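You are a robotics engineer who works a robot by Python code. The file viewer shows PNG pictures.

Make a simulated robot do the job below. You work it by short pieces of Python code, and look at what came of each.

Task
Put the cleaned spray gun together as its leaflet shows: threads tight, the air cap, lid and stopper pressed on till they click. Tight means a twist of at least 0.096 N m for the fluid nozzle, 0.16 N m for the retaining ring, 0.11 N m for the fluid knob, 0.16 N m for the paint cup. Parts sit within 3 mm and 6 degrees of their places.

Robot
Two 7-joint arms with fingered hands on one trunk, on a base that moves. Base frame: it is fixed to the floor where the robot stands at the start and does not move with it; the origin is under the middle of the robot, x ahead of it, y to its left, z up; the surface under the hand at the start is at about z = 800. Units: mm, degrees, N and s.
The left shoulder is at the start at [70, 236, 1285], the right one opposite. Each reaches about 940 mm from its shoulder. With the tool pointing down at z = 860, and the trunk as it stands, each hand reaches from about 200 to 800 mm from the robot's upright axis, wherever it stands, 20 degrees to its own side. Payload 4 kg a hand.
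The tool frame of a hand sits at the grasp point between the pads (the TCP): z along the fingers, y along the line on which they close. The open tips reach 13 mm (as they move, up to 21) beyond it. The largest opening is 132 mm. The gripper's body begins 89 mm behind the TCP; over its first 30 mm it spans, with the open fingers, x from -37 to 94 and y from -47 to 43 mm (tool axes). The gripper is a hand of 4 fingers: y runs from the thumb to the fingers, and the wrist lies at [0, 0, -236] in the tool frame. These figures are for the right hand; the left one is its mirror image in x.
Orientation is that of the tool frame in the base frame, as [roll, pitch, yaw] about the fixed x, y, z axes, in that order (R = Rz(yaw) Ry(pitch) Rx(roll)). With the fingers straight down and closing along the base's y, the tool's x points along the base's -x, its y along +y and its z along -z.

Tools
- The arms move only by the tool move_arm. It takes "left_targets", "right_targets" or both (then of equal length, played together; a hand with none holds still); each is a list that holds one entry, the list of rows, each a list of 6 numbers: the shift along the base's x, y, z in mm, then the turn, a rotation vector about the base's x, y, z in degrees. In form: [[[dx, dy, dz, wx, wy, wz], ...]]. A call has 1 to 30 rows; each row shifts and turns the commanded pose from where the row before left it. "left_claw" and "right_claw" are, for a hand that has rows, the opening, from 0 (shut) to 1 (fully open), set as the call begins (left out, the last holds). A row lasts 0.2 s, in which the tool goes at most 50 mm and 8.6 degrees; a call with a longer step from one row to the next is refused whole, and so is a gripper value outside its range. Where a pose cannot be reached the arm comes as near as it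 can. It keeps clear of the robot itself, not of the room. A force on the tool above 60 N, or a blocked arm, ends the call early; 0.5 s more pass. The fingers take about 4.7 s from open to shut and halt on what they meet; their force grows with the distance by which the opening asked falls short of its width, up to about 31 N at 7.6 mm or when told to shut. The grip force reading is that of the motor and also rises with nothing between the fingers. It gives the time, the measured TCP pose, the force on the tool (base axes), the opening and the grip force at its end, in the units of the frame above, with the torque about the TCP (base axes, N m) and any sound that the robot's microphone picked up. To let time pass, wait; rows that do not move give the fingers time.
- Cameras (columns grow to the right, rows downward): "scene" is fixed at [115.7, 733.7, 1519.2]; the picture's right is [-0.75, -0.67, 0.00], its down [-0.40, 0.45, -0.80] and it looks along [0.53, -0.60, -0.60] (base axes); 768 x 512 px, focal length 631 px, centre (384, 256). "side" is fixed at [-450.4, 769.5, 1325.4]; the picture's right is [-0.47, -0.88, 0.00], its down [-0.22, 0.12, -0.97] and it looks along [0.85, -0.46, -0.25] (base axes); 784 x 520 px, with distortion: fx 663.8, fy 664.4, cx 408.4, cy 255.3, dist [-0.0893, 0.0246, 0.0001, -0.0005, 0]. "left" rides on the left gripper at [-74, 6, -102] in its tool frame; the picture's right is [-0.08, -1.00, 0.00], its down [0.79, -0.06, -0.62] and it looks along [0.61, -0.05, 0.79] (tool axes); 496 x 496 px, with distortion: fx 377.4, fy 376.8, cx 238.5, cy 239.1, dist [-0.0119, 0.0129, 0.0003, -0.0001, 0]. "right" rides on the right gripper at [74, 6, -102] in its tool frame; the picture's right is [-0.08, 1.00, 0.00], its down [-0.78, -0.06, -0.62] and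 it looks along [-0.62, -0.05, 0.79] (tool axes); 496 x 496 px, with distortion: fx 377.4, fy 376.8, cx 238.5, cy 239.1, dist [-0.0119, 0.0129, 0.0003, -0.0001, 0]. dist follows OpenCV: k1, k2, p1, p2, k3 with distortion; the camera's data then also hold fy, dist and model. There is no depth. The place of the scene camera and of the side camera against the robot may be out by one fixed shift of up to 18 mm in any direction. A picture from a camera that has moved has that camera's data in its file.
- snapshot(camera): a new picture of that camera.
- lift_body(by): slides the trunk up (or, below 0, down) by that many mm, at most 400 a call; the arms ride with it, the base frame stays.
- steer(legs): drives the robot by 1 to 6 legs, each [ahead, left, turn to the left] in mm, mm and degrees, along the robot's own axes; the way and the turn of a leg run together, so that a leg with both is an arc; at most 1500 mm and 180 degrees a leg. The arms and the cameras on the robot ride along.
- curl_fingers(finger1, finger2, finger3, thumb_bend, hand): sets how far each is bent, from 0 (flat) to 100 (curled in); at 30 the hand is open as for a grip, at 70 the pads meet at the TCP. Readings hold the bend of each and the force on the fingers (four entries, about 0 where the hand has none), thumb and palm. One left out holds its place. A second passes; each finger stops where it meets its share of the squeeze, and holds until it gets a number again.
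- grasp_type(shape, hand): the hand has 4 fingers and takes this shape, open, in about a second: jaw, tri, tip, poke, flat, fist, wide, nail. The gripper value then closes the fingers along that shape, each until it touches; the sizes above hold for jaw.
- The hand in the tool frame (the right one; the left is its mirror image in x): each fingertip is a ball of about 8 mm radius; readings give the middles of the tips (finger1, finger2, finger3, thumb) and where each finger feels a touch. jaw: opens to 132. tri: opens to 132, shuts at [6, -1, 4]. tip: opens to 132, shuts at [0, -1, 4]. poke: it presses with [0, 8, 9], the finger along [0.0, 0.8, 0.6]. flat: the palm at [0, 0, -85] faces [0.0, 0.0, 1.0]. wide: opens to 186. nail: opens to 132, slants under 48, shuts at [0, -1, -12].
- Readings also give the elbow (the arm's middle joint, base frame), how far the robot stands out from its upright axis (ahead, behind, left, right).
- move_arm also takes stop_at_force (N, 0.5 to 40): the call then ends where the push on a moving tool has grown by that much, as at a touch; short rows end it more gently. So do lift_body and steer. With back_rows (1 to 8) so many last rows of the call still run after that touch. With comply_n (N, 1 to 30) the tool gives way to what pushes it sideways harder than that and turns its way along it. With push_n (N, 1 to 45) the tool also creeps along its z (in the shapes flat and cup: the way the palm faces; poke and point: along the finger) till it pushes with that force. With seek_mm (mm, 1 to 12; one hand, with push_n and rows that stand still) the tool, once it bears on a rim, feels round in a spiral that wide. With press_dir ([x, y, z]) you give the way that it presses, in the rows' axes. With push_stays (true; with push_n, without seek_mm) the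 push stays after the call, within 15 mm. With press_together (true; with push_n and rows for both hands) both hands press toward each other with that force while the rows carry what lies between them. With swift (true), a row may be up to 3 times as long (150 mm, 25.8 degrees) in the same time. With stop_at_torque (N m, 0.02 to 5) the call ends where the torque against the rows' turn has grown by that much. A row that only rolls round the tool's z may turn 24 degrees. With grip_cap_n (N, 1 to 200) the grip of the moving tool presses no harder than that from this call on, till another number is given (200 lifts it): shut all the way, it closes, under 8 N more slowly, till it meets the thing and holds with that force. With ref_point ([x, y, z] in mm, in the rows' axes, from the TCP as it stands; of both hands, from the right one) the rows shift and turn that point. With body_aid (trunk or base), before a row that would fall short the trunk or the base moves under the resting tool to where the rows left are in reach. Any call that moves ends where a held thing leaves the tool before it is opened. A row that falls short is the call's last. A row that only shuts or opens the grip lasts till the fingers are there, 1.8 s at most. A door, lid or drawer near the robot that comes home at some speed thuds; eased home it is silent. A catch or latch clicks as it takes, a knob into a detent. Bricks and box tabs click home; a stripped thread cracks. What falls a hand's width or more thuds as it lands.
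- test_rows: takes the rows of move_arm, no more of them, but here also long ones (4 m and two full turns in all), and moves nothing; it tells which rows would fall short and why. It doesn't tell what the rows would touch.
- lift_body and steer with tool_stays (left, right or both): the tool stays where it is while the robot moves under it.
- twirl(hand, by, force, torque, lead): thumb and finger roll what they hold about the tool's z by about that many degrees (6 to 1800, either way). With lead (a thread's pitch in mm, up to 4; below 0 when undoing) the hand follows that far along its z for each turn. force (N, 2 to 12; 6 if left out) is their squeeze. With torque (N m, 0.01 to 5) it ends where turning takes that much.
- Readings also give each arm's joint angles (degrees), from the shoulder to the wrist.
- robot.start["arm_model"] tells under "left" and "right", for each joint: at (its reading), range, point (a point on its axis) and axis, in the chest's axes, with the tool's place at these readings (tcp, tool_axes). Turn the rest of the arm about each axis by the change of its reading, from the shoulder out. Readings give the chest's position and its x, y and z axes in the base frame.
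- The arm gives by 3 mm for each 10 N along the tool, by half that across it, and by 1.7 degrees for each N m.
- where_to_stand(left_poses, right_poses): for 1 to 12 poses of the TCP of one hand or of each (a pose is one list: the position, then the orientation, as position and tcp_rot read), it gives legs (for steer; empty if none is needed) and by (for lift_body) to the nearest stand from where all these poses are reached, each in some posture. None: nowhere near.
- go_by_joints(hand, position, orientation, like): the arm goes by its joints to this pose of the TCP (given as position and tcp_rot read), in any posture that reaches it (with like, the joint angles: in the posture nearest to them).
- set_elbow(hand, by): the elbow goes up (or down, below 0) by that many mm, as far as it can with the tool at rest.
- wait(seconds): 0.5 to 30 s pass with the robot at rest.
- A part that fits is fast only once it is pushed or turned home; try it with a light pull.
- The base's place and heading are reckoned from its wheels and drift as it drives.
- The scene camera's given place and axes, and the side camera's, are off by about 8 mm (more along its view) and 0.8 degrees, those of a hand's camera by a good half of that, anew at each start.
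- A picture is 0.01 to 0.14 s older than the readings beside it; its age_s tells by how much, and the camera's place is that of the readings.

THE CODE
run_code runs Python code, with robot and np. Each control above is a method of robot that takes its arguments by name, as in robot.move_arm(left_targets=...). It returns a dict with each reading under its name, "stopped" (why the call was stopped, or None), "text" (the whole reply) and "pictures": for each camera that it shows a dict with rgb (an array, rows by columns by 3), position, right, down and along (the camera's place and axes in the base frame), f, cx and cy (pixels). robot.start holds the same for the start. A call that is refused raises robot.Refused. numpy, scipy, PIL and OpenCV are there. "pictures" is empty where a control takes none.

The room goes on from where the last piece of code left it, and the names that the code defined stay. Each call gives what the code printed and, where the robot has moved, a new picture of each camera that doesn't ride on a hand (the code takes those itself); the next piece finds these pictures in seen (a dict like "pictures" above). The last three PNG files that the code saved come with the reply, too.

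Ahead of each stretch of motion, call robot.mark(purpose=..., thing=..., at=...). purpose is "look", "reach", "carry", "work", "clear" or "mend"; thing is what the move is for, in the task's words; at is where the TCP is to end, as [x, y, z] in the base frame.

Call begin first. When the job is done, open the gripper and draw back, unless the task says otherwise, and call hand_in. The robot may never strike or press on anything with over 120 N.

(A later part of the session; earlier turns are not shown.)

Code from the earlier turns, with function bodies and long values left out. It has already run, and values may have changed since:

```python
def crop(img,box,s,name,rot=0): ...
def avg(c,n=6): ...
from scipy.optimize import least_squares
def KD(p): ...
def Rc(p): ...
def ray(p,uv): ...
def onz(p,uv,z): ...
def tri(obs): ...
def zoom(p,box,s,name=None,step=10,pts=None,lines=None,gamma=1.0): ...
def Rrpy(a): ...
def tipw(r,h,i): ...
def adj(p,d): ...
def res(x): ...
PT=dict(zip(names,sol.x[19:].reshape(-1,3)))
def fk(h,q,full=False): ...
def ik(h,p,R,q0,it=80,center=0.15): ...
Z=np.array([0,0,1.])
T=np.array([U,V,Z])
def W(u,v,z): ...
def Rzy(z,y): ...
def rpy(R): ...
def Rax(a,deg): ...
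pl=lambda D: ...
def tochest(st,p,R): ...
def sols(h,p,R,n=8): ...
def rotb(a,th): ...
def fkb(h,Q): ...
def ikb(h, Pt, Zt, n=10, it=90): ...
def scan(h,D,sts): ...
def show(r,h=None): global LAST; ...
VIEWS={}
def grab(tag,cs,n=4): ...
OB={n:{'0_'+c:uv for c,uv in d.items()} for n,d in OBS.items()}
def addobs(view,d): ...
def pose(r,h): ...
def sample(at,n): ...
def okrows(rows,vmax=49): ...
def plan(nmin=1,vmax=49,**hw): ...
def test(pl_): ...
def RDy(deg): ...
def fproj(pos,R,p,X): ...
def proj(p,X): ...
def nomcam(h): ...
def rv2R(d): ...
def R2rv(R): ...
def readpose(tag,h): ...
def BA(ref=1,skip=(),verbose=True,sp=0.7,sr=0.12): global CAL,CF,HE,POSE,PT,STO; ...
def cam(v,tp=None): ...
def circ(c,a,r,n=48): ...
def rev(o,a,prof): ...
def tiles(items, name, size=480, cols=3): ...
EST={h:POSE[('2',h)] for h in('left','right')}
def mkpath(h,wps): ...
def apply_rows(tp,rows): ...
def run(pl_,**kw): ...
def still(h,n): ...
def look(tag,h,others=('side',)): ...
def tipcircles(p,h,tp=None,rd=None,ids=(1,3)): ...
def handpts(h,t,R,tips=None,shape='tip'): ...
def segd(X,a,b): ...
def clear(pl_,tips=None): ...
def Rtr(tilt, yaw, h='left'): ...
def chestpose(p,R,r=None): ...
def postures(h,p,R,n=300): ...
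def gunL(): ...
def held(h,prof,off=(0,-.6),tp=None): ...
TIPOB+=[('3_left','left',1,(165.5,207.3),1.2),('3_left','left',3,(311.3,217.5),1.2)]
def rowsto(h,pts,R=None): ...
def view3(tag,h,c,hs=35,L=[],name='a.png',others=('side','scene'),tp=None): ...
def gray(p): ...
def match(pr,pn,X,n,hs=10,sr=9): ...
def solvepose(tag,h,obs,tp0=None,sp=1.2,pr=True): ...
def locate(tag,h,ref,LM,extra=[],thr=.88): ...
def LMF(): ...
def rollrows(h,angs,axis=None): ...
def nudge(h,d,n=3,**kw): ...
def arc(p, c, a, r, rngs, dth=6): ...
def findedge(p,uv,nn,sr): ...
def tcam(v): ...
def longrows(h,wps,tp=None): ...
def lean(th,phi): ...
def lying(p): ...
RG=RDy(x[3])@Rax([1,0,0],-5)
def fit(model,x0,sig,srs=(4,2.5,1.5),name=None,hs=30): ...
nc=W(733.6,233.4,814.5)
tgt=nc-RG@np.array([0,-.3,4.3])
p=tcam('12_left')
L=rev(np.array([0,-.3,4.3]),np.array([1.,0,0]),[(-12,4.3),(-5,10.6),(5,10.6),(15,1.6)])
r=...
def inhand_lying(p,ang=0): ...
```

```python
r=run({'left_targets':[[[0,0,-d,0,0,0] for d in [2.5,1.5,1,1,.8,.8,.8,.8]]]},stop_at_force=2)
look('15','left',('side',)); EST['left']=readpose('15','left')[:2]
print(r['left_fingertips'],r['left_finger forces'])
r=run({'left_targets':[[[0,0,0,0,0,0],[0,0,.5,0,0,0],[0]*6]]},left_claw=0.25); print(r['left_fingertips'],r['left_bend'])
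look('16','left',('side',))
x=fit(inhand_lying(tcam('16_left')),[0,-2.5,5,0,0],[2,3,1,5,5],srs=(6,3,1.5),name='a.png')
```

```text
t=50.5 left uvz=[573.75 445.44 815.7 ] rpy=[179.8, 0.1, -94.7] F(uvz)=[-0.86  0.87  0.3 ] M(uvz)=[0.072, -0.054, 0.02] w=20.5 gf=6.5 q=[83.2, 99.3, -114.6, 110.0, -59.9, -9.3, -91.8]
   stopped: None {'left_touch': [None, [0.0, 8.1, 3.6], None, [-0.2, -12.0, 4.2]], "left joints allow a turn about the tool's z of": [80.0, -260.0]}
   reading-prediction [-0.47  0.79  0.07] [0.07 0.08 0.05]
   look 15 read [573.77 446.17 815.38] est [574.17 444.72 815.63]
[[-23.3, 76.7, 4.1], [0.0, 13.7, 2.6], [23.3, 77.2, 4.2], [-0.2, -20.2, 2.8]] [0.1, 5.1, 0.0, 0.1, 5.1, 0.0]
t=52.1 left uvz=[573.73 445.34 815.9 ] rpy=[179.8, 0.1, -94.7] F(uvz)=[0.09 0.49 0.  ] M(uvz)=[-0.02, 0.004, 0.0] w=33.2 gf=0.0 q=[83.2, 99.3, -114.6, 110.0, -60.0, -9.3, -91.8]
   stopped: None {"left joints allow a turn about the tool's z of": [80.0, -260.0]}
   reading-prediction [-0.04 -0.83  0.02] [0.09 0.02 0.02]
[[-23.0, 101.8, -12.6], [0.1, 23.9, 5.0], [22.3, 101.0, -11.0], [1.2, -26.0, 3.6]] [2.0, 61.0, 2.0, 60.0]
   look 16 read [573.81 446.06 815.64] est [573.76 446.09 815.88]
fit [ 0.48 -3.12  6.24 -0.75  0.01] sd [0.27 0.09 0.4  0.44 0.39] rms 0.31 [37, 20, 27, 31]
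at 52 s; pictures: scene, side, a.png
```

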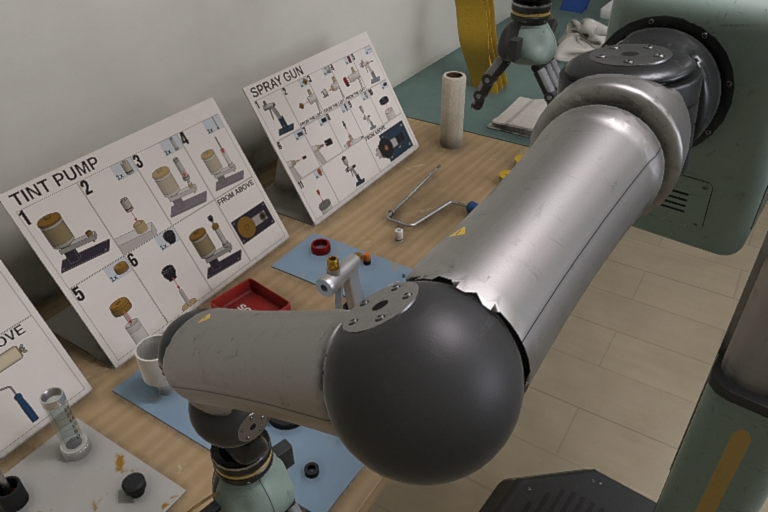

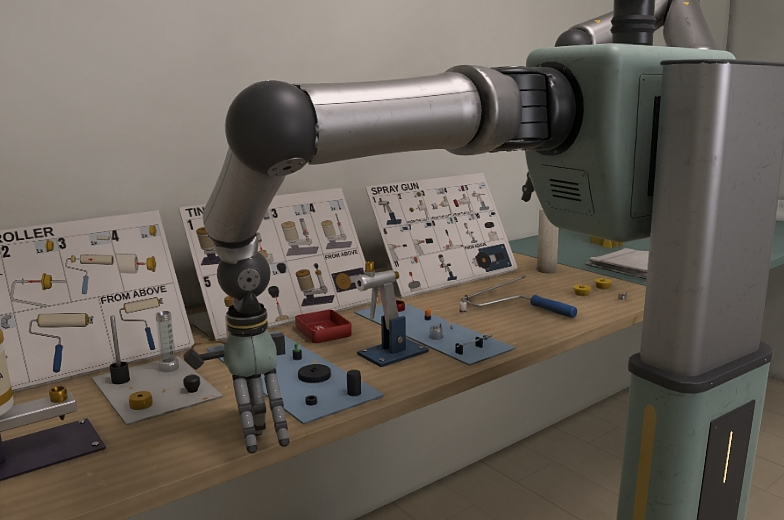

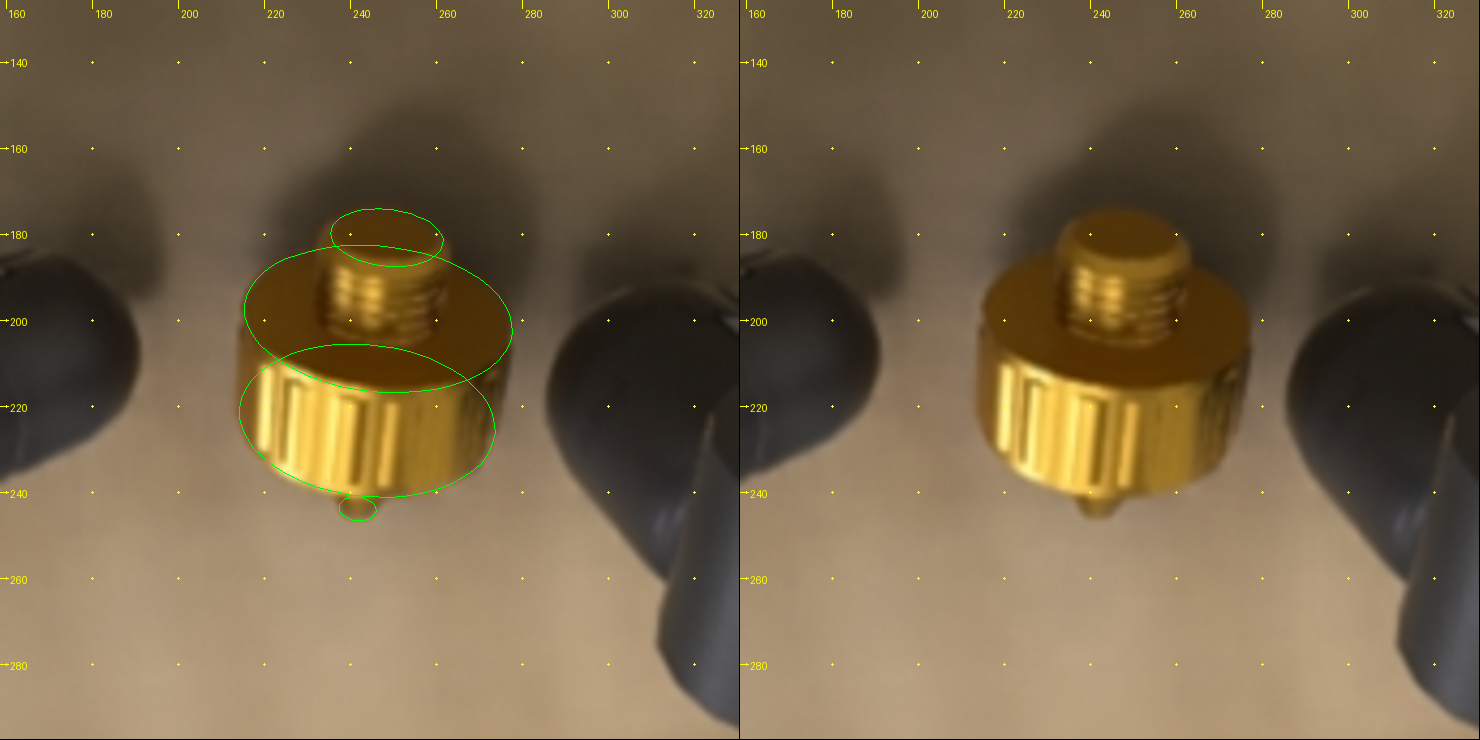

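```python
t,R=EST['left']; nc=t+R@np.array([.1,-3.1,5.7]); print(T@nc)
def leanplan(phi):
    return plan(left=[(nc+.3*Z-lean(75,a)@np.array([0,-.6,4.3]),lean(75,a)) for a in np.linspace(phi/4,phi,4)])
for phi in [55,52,49,46]:
    pl_=leanplan(phi); s=robot.test_rows(**pl_)['text']; print(phi,s)
    if s.startswith('every'): break
PHI=phi-2
r=run(leanplan(PHI))
look('17','left',('side',))
def inhand_slant(p,ang):
    def m(x):
        d=Rax([0,1,0],ang+x[3])@Rax([0,0,1],x[4])@np.array([1.,0,0]); c=np.array(x[:3])
        return [(p,c-5*d,d,10.6,[(-65,65)]),(p,c+5*d,d,10.6,[(-65,65),(115,145),(215,245)]),(p,c-12*d,d,4.3,[(-70,70)]),(p,c+15*d,d,1.6,[(90,270)])]
    return m
x=fit(inhand_slant(tcam('17_left'),PHI),[0,-.6,4.3,0,0],[2,3,1,3,3],srs=(6,3,1.5),name='a.png')
```

```text
[576.72 445.2  810.17]
55 left hand would fall short: row 7, 8 (row 7: joint 3, 5 at its end (1 is at the shoulder); short by 1.0 mm and 3.0 degrees; another posture of the arm reaches the last pose; with body_aid the robot looks for a place from which the rows are in reach)
left fingertips at the last pose, as now bent (base frame): [[386.0, 549.0, 837.0], [464.0, 543.0, 809.0], [385.0, 523.0, 799.0], [514.0, 538.0, 810.0]]
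52 left hand would fall short: row 7 (row 7: joint 3, 5 at its end (1 is at the shoulder); short by 1.0 mm and 5.0 degrees; another posture of the arm reaches the last pose; with body_aid the robot looks for a place from which the rows are in reach)
left fingertips at the last pose, as now bent (base frame): [[387.0, 550.0, 837.0], [464.0, 543.0, 809.0], [385.0, 523.0, 800.0], [514.0, 538.0, 810.0]]
49 every row is in reach
left fingertips at the last pose, as now bent (base frame): [[387.0, 552.0, 837.0], [464.0, 543.0, 809.0], [385.0, 522.0, 802.0], [514.0, 538.0, 810.0]]
t=54.3 left uvz=[575.03 442.97 814.3 ] rpy=[-179.3, 44.5, -94.6] F(uvz)=[-0.52 -0.62  4.  ] M(uvz)=[-0.044, -0.073, -0.03] w=31.9 gf=0.0 q=[86.1, 59.2, -146.4, 120.8, -84.0, -56.2, -17.1]
   stopped: None {'left_touch': [None, None, None, [5.7, -30.5, 14.9]], "left joints allow a turn about the tool's z of": [150.0, -190.0]}
   reading-prediction [-0.29  0.65  0.9 ] [-2.54  0.17 -0.3 ]
   look 17 read [575.65 442.45 814.2 ] est [575.3  442.39 813.49]
fit [ 0.5  -0.39  6.52 -2.66 -0.57] sd [0.32 0.23 0.49 0.5  0.55] rms 0.39 [21, 34, 19, 31]
at 54 s; pictures: scene, side, a.png
```

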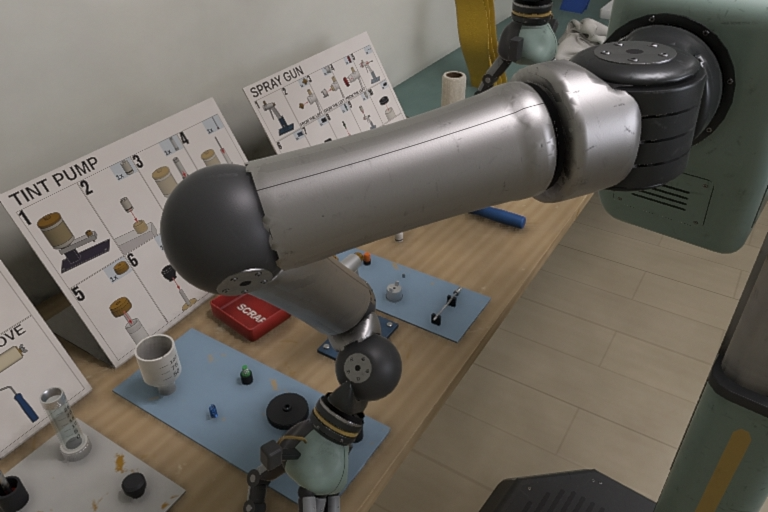

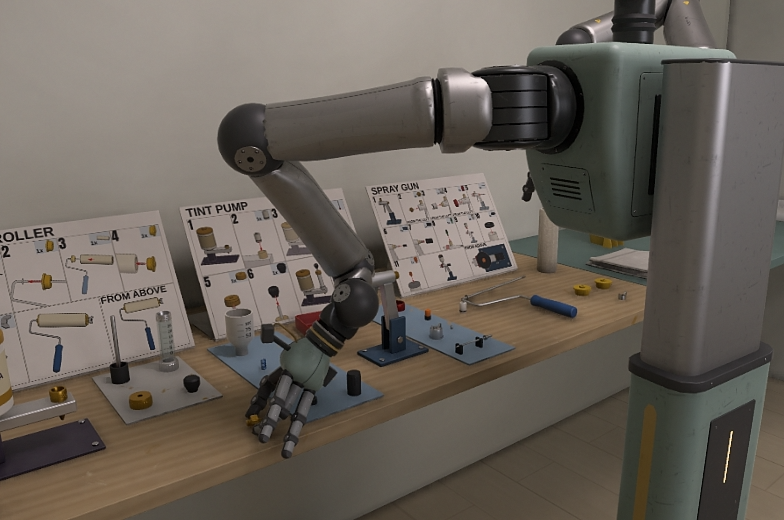

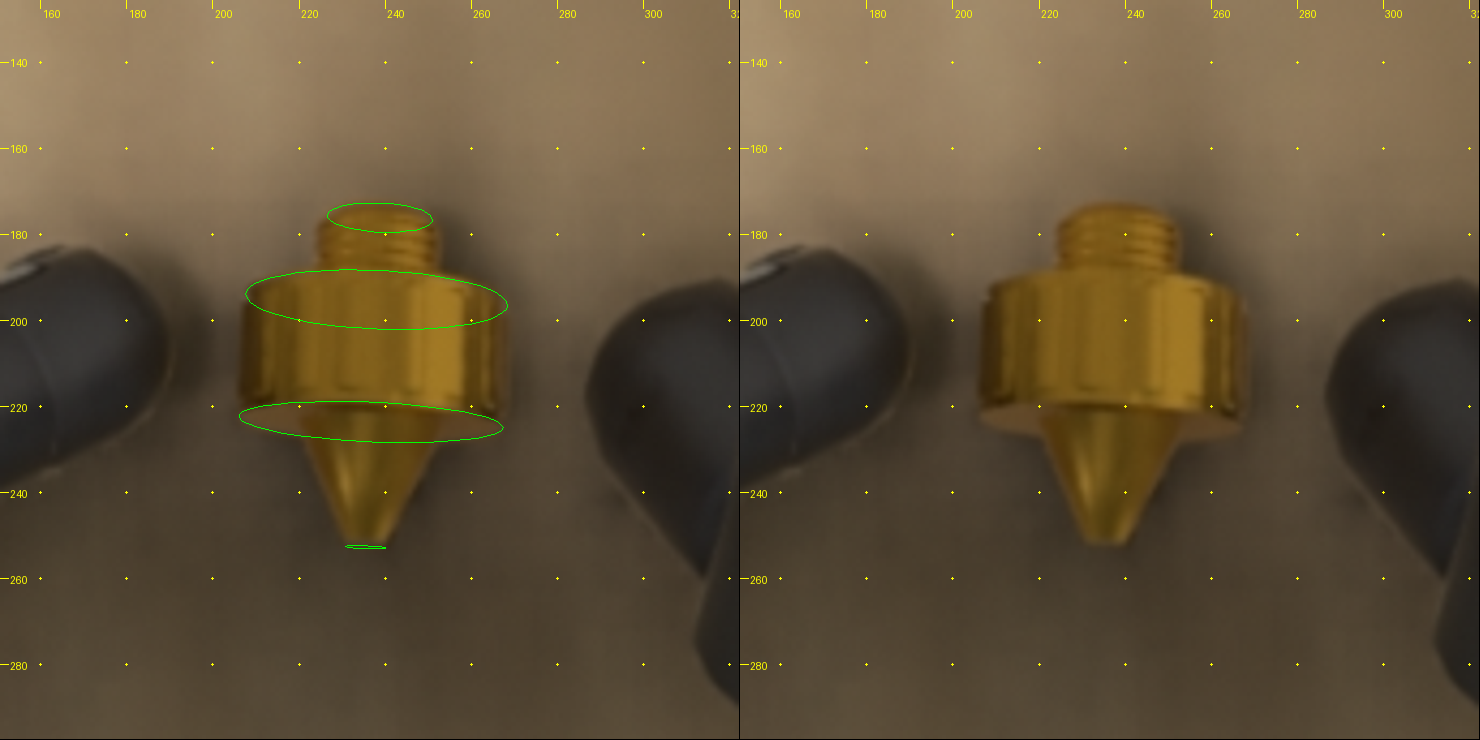

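```python
EST['left']=(EST['left'][0],lean(75,PHI))
r=run({'left_targets':[[[0,0,1.8,0,0,0]]+[[0]*6]*4]},left_claw=0,grip_cap_n=16); print(r['left_fingertips'],r['left_bend'],r['left_finger forces'])
look('18','left',('side',))
x=fit(inhand_slant(tcam('18_left'),44.5),[0,-.6,6,0,0],[2,3,1,3,3],srs=(6,3,1.5),name='a.png')
```

```text
t=55.7 left uvz=[576.89 442.03 813.6 ] rpy=[-179.7, 44.5, -94.7] F(uvz)=[-0.09 -0.49  1.1 ] M(uvz)=[-0.009, -0.049, 0.01] w=15.9 gf=7.5 q=[86.4, 59.4, -146.4, 120.7, -84.0, -55.8, -17.5]
   stopped: None {'left_mean force': [0.55, -0.12, 1.42], 'left_touch': [None, [0.0, 9.1, 5.2], None, [0.9, -12.7, 5.0]], 'right_mean force': [0.06, 0.18, 0.15], "left joints allow a turn about the tool's z of": [150.0, -190.0]}
   reading-prediction [ 1.6  -0.36 -1.69] [-2.47  0.44 -0.11]
[[-22.7, 94.4, -5.6], [-0.4, 15.5, 4.6], [23.5, 94.1, -4.8], [-0.5, -18.3, 2.6]] [9.0, 66.0, 10.0, 64.0] [0.1, 7.9, 0.0, 0.1, 8.6, 0.0]
   look 18 read [576.33 443.55 814.26] est [575.46 442.35 815.12]
fit [ 2.63 -0.97  6.51 -0.93 -0.52] sd [0.32 0.31 0.42 0.6  0.69] rms 0.35 [20, 28, 18, 31]
at 56 s; pictures: scene, side, a.png
```

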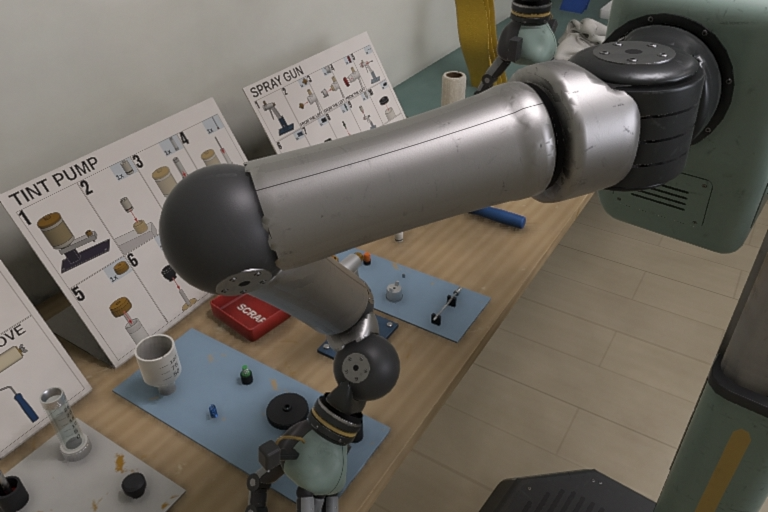

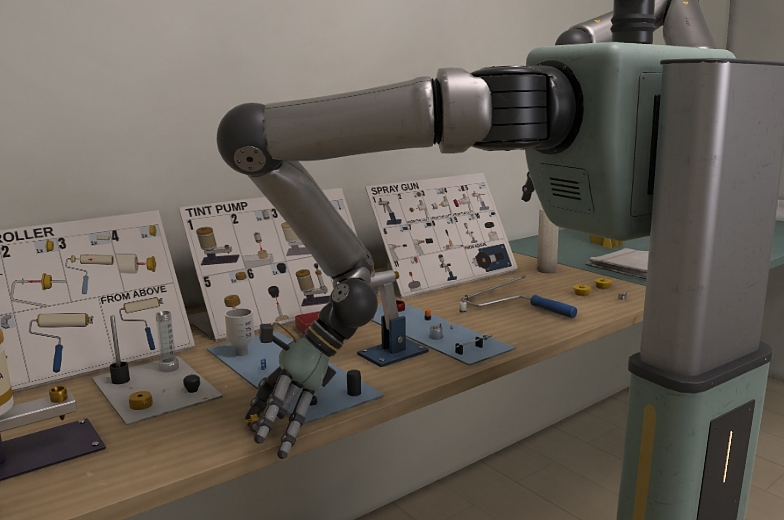

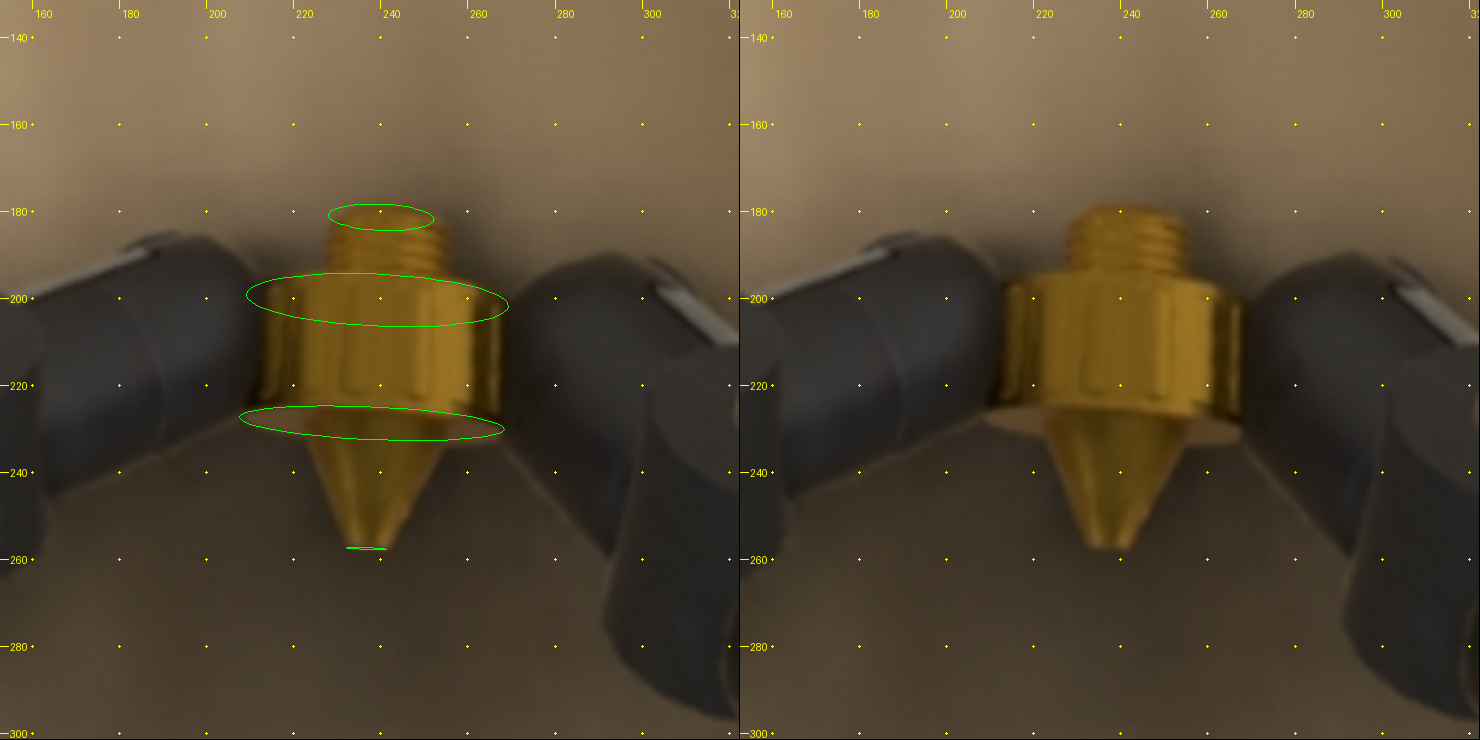

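```python
HOLD=W(588.4,336.6,812.9)
robot.mark(purpose='mend',thing='fluid nozzle',at=list(W(588,338,821)))
t,R=EST['left']
r=run(plan(left=[(t+W(0,0,14),lean(75,36))])); print(r['left_fingertips'],r['left_bend'],r['left_finger forces'])
RH=lean(90,-46); off=np.array([2,-.8,5.7])
if r['left_finger forces'][1]>6:
    pl_=plan(left=[(W(582,400,858),lean(83,-8)),(HOLD+20*Z-RH@off,RH)]); test(pl_); clear(pl_)
    r=run(pl_); print(r['left_fingertips'],r['left_bend'],r['left_finger forces'])
look('19','left',('side','scene','right'))
x=fit(inhand_slant(tcam('19_left'),44.5),[2,-.6,6,0,0],[2,3,1,5,3],srs=(6,3,1.5),name='a.png')
zoom(VIEWS['19_left'],(0,0,496,496),3,'b.png',step=20)
view3('19','left',HOLD+8*Z,hs=35,L=rev(HOLD,Z,[(0,8.7),(0,5.5),(-9.4,8.7)]),name='c.png',others=('side','right'))
```

```text
t=56.7 left uvz=[577.79 443.59 828.1 ] rpy=[180.0, 34.8, -94.8] F(uvz)=[ 1.01  0.53 -0.5 ] M(uvz)=[-0.008, 0.012, 0.02] w=15.9 gf=7.2 q=[92.7, 80.2, -137.6, 124.5, -74.5, -52.8, -48.6]
   stopped: None {'left_touch': [None, [-0.5, 8.9, 5.8], None, [-0.8, -11.2, 3.7]], "left joints allow a turn about the tool's z of": [120.0, -220.0]}
   reading-prediction [ 2.33  1.24 -1.02] [-1.16  0.31  0.  ]
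[[-22.8, 80.0, 2.8], [-0.4, 15.5, 4.6], [22.6, 86.2, -0.4], [-0.6, -19.2, 4.4]] [25.0, 66.0, 19.0, 64.0] [0.1, 6.2, 0.0, 0.0, 6.3, 0.0]
rows 12 every row is in reach
left fingertips at the last pose, as now bent (base frame): [[436.0, 440.0, 815.0], [504.0, 435.0, 831.0], [436.0, 410.0, 851.0], [537.0, 442.0, 831.0]]
left clearance {'table': (5, 11)}
t=59.5 left uvz=[586.9  342.89 834.8 ] rpy=[179.8, -46.8, -79.8] F(uvz)=[ 0.63  0.7  -0.7 ] M(uvz)=[0.016, -0.023, 0.0] w=16.6 gf=7.2 q=[88.0, 93.0, -130.1, 91.7, -44.6, 45.6, -85.5]
   stopped: None {'left_touch': [None, [0.2, 8.2, 4.6], None, [0.0, -12.1, 3.7]], "left joints allow a turn about the tool's z of": [80.0, -250.0]}
   reading-prediction [-0.7   0.8  -0.62] [-0.8   0.14 -0.14]
[[-22.6, 76.7, 4.1], [-0.2, 13.8, 4.9], [22.4, 77.8, 3.8], [0.0, -19.6, 2.9]] [27.0, 66.0, 26.0, 64.0] [0.1, 6.8, 0.1, 0.1, 6.8, 0.1]
   look 19 read [586.49 343.29 834.45] est [587.35 342.37 835.2 ]
fit [ 2.82 -1.88  6.54  0.65  1.23] sd [0.28 0.18 0.43 0.61 0.62] rms 0.39 [22, 31, 24, 23]
at 60 s; pictures: scene, side, a.png, b.png, c.png
```

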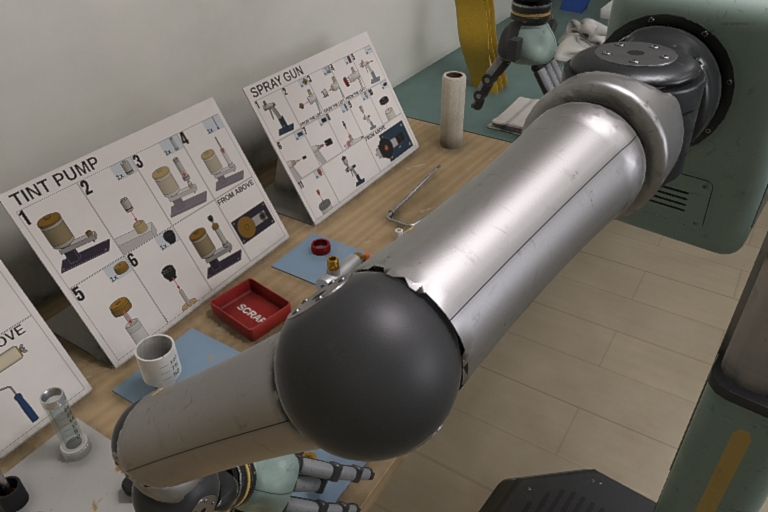

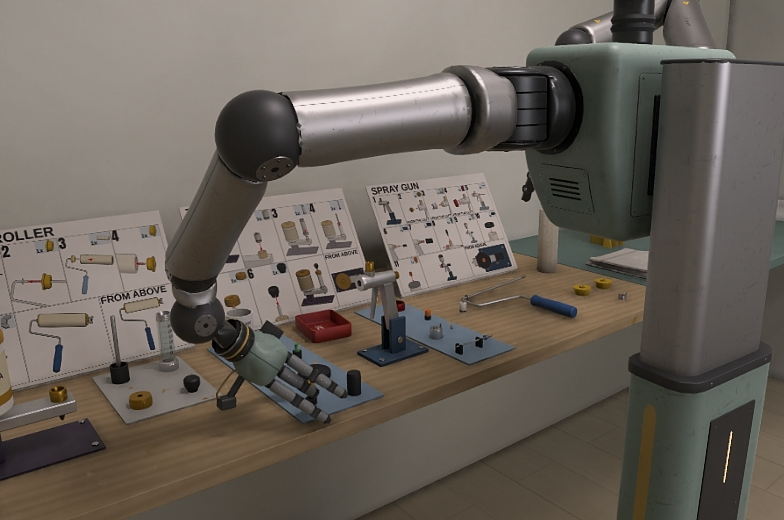

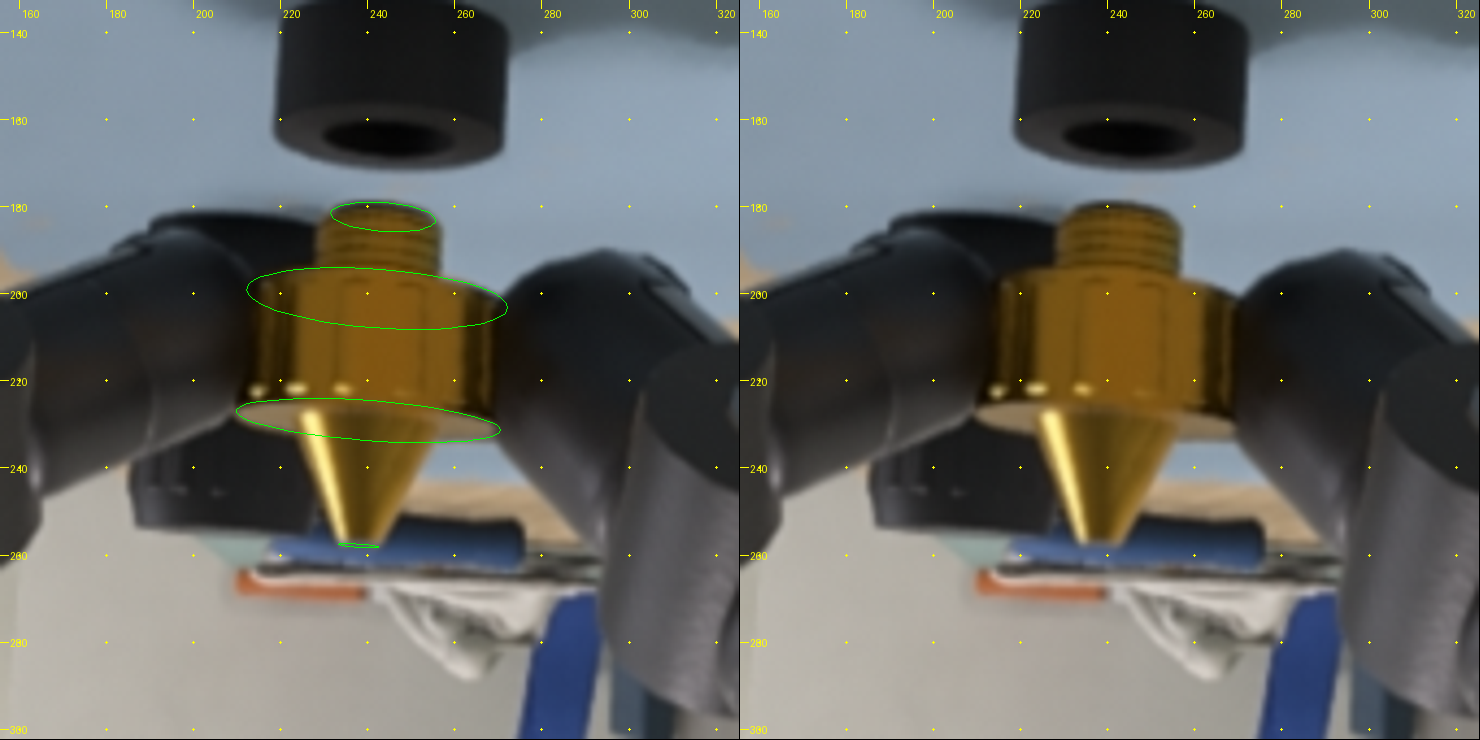

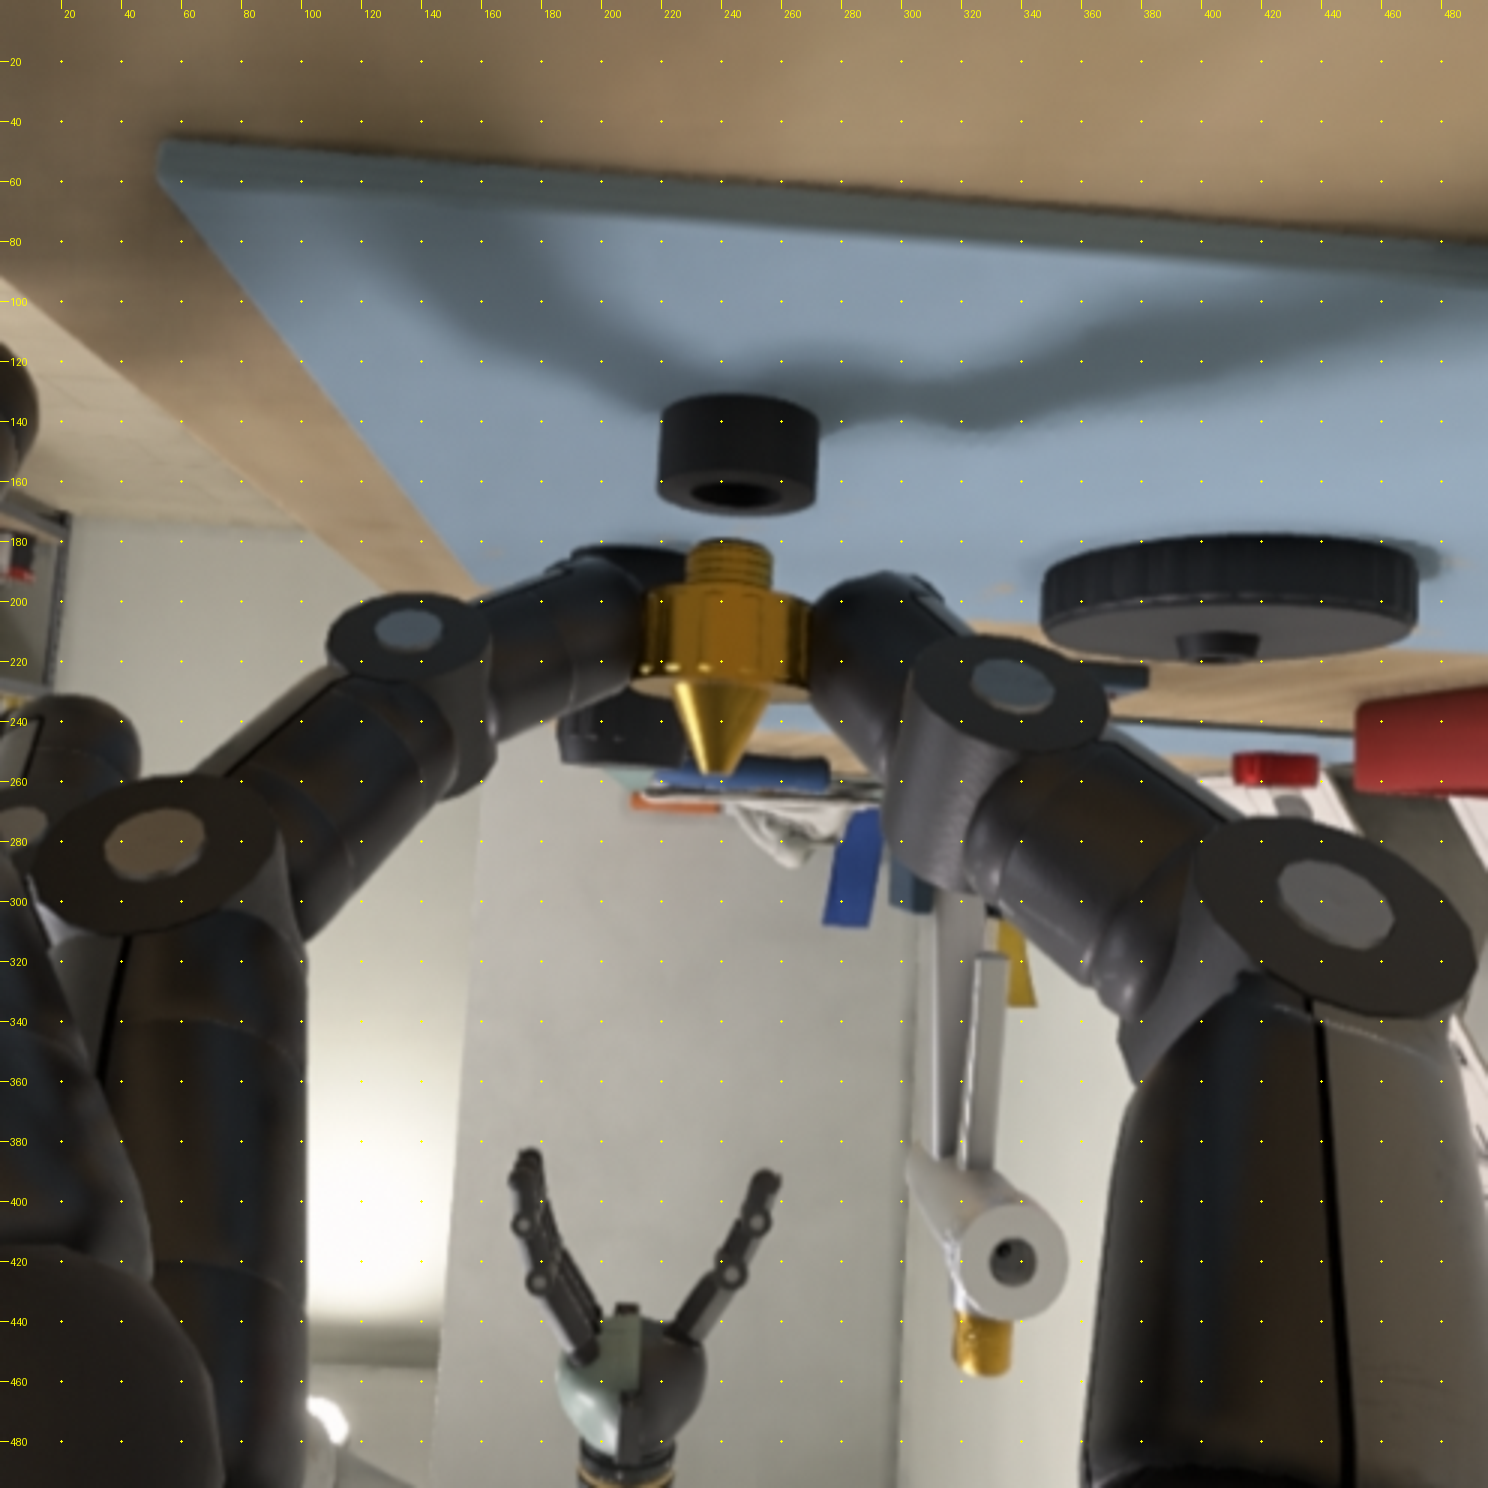

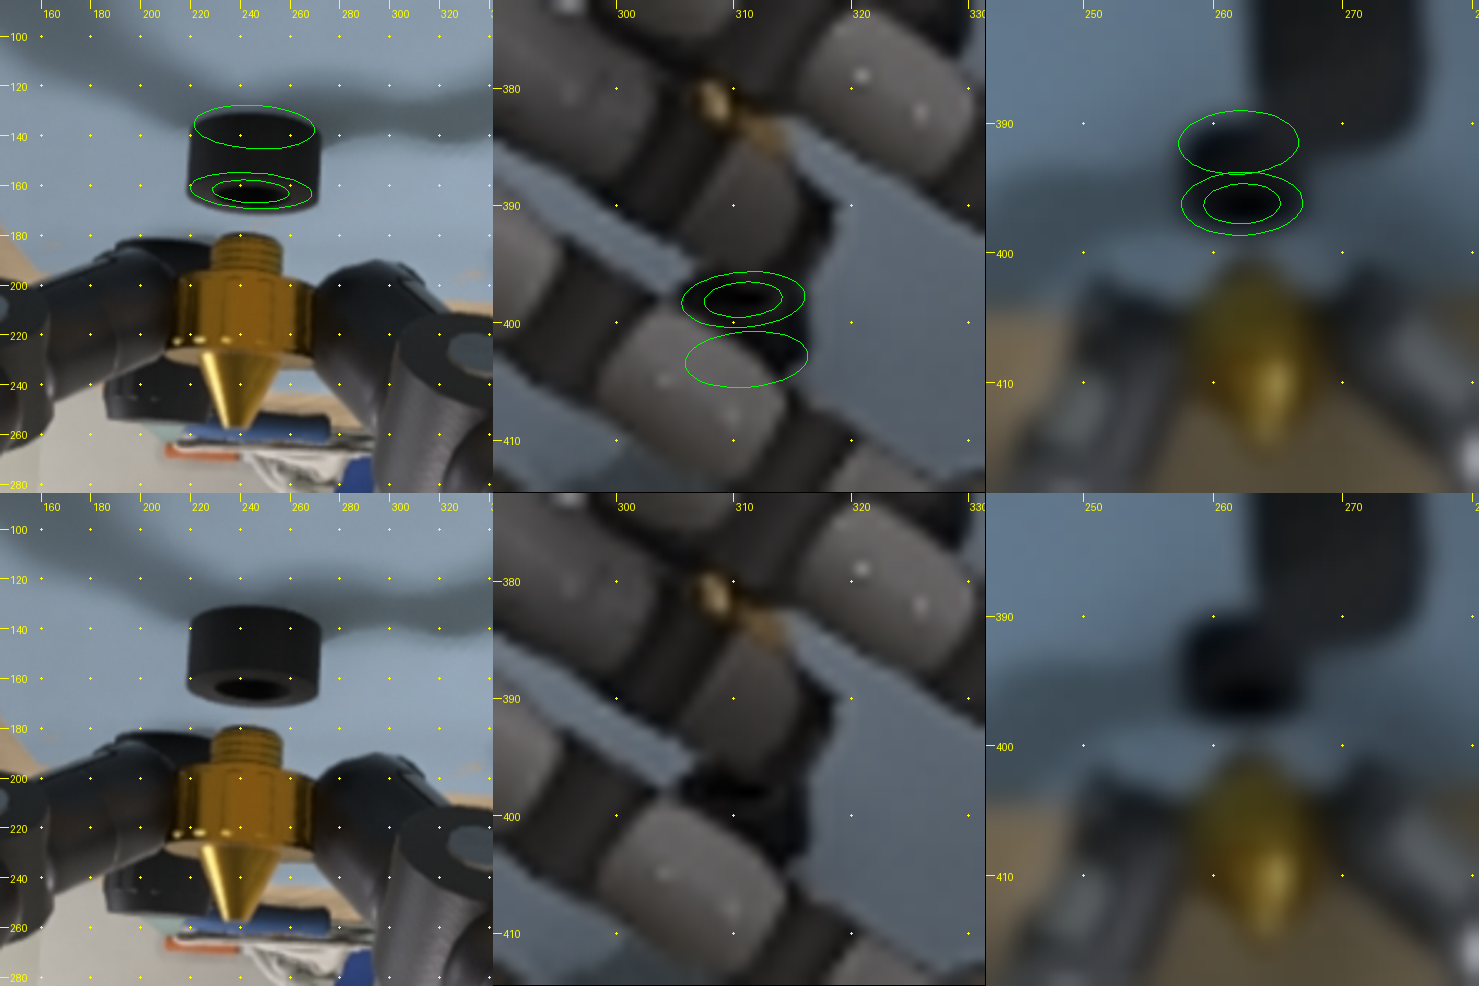

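```python
addobs('19_left',{'lm_nl':(51.2,58.2),'front':(336.8,420.2),'lid':(405.2,218.5),'ring':(424.8,260.8),'inlet':(327.8,455.2)})
TIPOB+=[('19_left','right',3,(254.5,393.5),.8)]
BA(skip=list(OB)); EST['left']=POSE[('19','left')]
t,R=EST['left']; off=np.array([1.6,-1.8,5.0]); dn=R@Rax([0,1,0],44.7)@np.array([1.,0,0]); print('nozzle',T@(t+R@off),'axis',T@dn, 'holder',T@PT['nozzle'])
stub=t+R@off-12*dn; HOLD=PT['nozzle']-20*Z; d=T@(HOLD+1.0*Z-stub); print(d)
r=run({'left_targets':[[list(np.r_[W(d[0],d[1],d[2]*.5),0,0,0]),list(np.r_[W(0,0,d[2]*.3),0,0,0]),list(np.r_[W(0,0,d[2]*.2),0,0,0])]]},stop_at_force=3)
r=robot.curl_fingers(finger1=0,finger3=0,hand='left'); show(r,'left'); print(r['left_fingertips'],r['left_bend'],r['left_finger forces'])
look('20','left',('side','right'))
view3('20','left',HOLD+8*Z,hs=30,others=('side',))
```

```text
tip 2_left left 1 [0.4  1.47]
  tip 2_left left 3 [ 0.17 -1.24]
  tip 3_left left 1 [1.3  0.36]
cost 49.67085225437131 203 mat z 803.6274888498863 0.4859592691208493
[[-8.58 -2.86 -7.61  0.02 -0.93  0.9 ]
 [ 5.75 -4.32 -5.98  0.27 -0.19  0.07]
 [ 1.65 -0.79 -1.11  0.22  0.04 -0.02]
 [-3.39  0.33  0.68 -0.37 -0.47  0.16]]
sd [0.37 0.27 0.49 0.08 0.07 0.08 1.05 1.22 1.15 0.13 0.13 0.13]
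{0: array([-1.79,  0.45,  0.27]), 1: array([0., 0., 0.])}
('0', 'left') [-0.03 -0.17 -0.09] [-0. -0.  0.] tcp [ 445.7   275.96 1220.61]
('0', 'right') [0.01 0.18 0.13] [ 0.06  0.01 -0.01] tcp [ 550.43  -98.02 1230.82]
('1', 'left') [-0.12  0.04 -0.54] [ 0.03 -0.07 -0.05] tcp [ 666.88  240.29 1219.98]
('1', 'right') [ 0.06 -0.14  0.03] [-0.03 -0.01  0.  ] tcp [ 803.39 -123.69 1230.63]
('11', 'left') [ 0.27 -0.43  0.44] [-0.07  0.02 -0.03] tcp [737.15 230.92 850.6 ]
('19', 'left') [-0.22  0.55 -0.01] [ 0.02 -0.03 -0.04] tcp [586.27 343.84 834.44]
('19', 'right') [-0.19 -0.02  0.01] [-0. -0. -0.] tcp [ 587.87 -261.21 1080.27]
('2', 'left') [ 0.03 -0.32 -0.01] [0.   0.02 0.09] tcp [587.47 336.86 893.33]
('2', 'right') [0.12 0.02 0.01] [ 0.03 -0.   -0.02] tcp [ 587.41 -261.26 1081.18]
('3', 'left') [-0.64 -0.04 -0.23] [ 0. -0.  0.] tcp [587.87 335.45 822.87]
('6', 'left') [0.73 0.4  0.29] [ 0.01  0.05 -0.01] tcp [678.69 209.1  960.47]
{}
nozzle [588.05 339.09 832.18] axis [0.   0.03 1.  ] holder [588.53 336.44 832.87]
[ 0.5  -2.35 -6.31]
t=60.5 left uvz=[588.83 340.1  826.9 ] rpy=[179.9, -46.7, -79.9] F(uvz)=[ 0.47 -0.8  -1.4 ] M(uvz)=[0.025, 0.026, -0.01] w=16.8 gf=7.6 q=[87.2, 91.9, -131.0, 91.3, -41.9, 45.7, -84.3]
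   stopped: None {'left_touch': [None, [0.6, 8.7, 5.4], None, [0.5, -12.0, 2.9]], "left joints allow a turn about the tool's z of": [80.0, -250.0]}
   reading-prediction [ 2.06 -1.39 -1.23] [ 0.09 -0.02  0.06]
t=61.5 left uvz=[588.64 340.14 826.9 ] rpy=[179.9, -46.7, -79.9] F(uvz)=[ 0.26 -0.25 -0.6 ] M(uvz)=[0.018, -0.013, -0.03] w=106.4 gf=6.5 q=[87.2, 91.9, -131.0, 91.3, -42.0, 45.7, -84.3]
   stopped: None {'left_mean force': [0.12, -0.02, -0.33], 'left_touch': [None, [0.4, 9.4, 4.5], None, [0.5, -11.5, 3.4]], 'right_mean force': [-0.2, -0.35, 0.05]}
[[-22.6, 100.0, -9.4], [-0.2, 13.8, 4.9], [23.1, 92.3, -4.3], [0.0, -19.6, 2.9]] [5.0, 66.0, 10.0, 64.0] [0.0, 6.9, 0.1, 0.0, 6.8, 0.0]
   look 20 read [588.82 340.75 827.42] est [586.98 341.36 828.01]
at 62 s; pictures: scene, side, a.png
```

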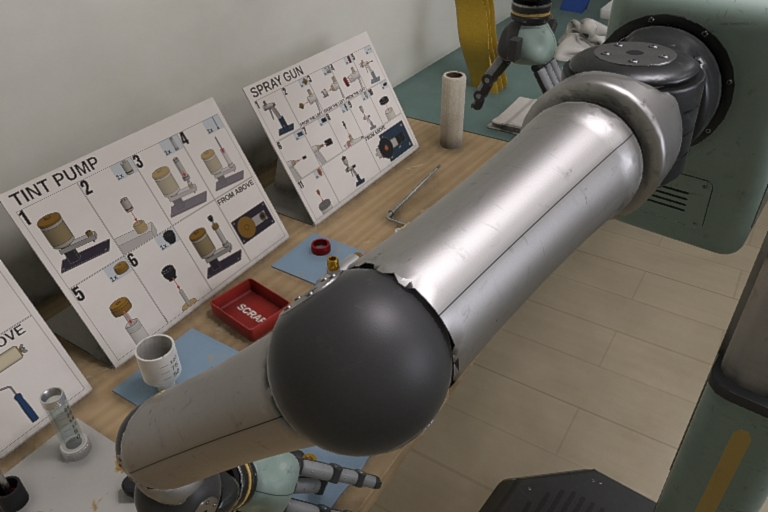

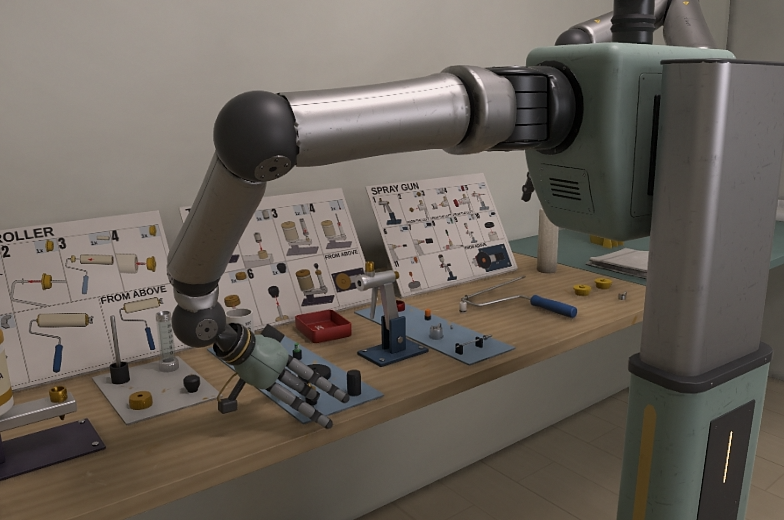

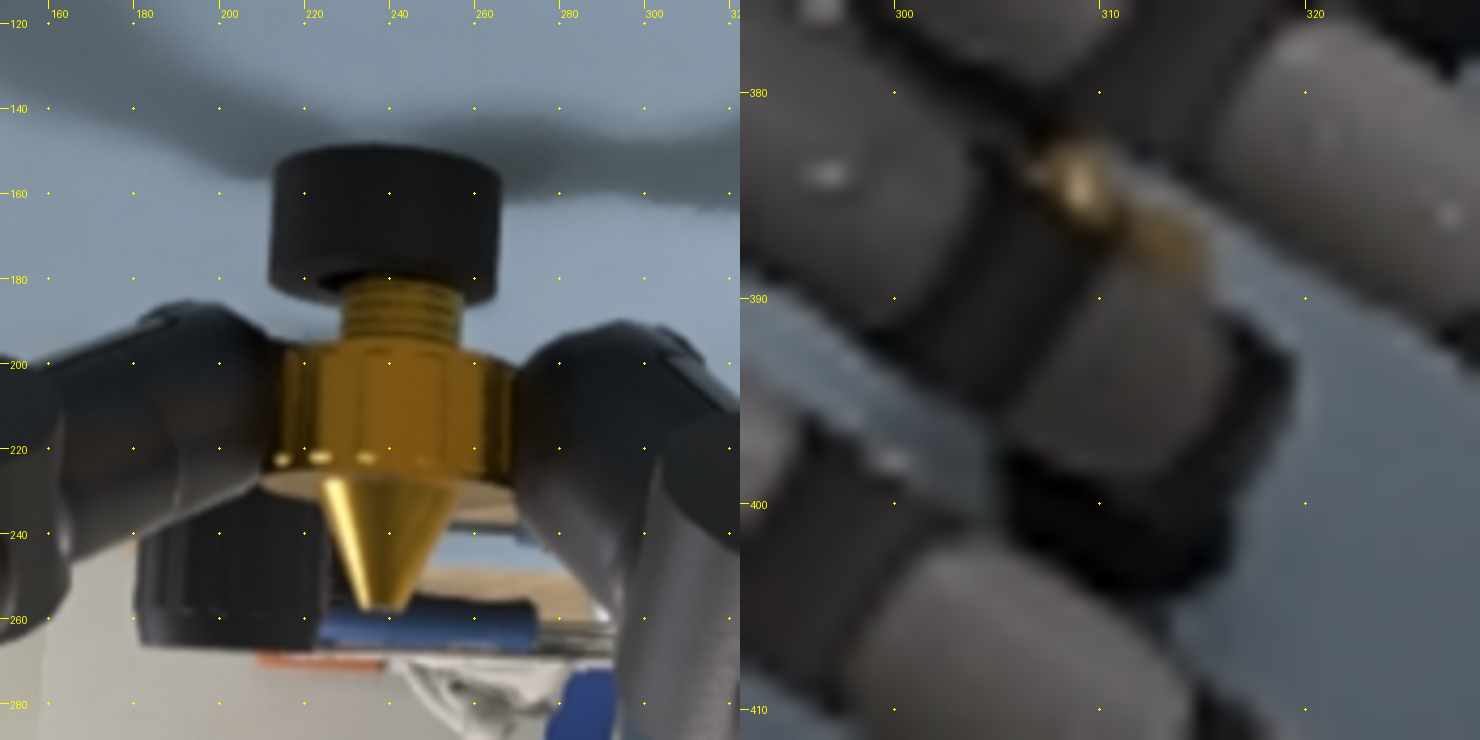

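```python
EST['left']=(W(588.4,340.9,827.4),EST['left'][1])
def urows(h,ds): return {h+'_targets':[[list(map(float,np.r_[W(*d),0,0,0])) for d in ds]]}
r=run(urows('left',[(-1.4,.3,0),(0,0,-.7),(0,0,-1),(0,0,-1.2),(0,0,-1.4),(0,0,-1.4),(0,0,-1)]),stop_at_force=2)
print(r['left_fingertips'],r['left_bend'],r['left_finger forces'])
look('21','left',('side','right'))
view3('21','left',HOLD+8*Z,hs=30,others=('right',))
```

```text
t=63.0 left uvz=[587.74 340.81 826.1 ] rpy=[179.9, -46.7, -79.8] F(uvz)=[-0.01 -0.61 -0.9 ] M(uvz)=[-0.03, 0.005, 0.0] w=109.5 gf=6.8 q=[86.9, 91.8, -131.1, 91.3, -41.5, 45.6, -84.2]
   stopped: stopped in row 5 (left hand): the force on the tool changed by as much as was asked; the commanded pose now lies on the row's line, as far along as the tool got {'left_touch': [None, [-0.1, 9.5, 5.1], None, [-0.3, -12.4, 2.9]], "left joints allow a turn about the tool's z of": [80.0, -250.0], 'stopped in row 5 (left hand)': "the force on the tool changed by as much as was asked; the commanded pose now lies on the row's line, as far along as the tool got"}
   reading-prediction [ 0.74 -0.39  5.4 ] [ 0.04 -0.01  0.13]
[[-22.7, 101.6, -13.2], [0.0, 15.0, 4.7], [23.1, 98.2, -8.1], [0.0, -19.6, 2.9]] [1.0, 66.0, 5.0, 64.0] [0.0, 7.1, 0.0, 0.0, 6.3, 0.0]
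   look 21 read [587.67 341.84 826.9 ] est [587.74 340.81 826.1 ]
at 63 s; pictures: scene, side, a.png
```

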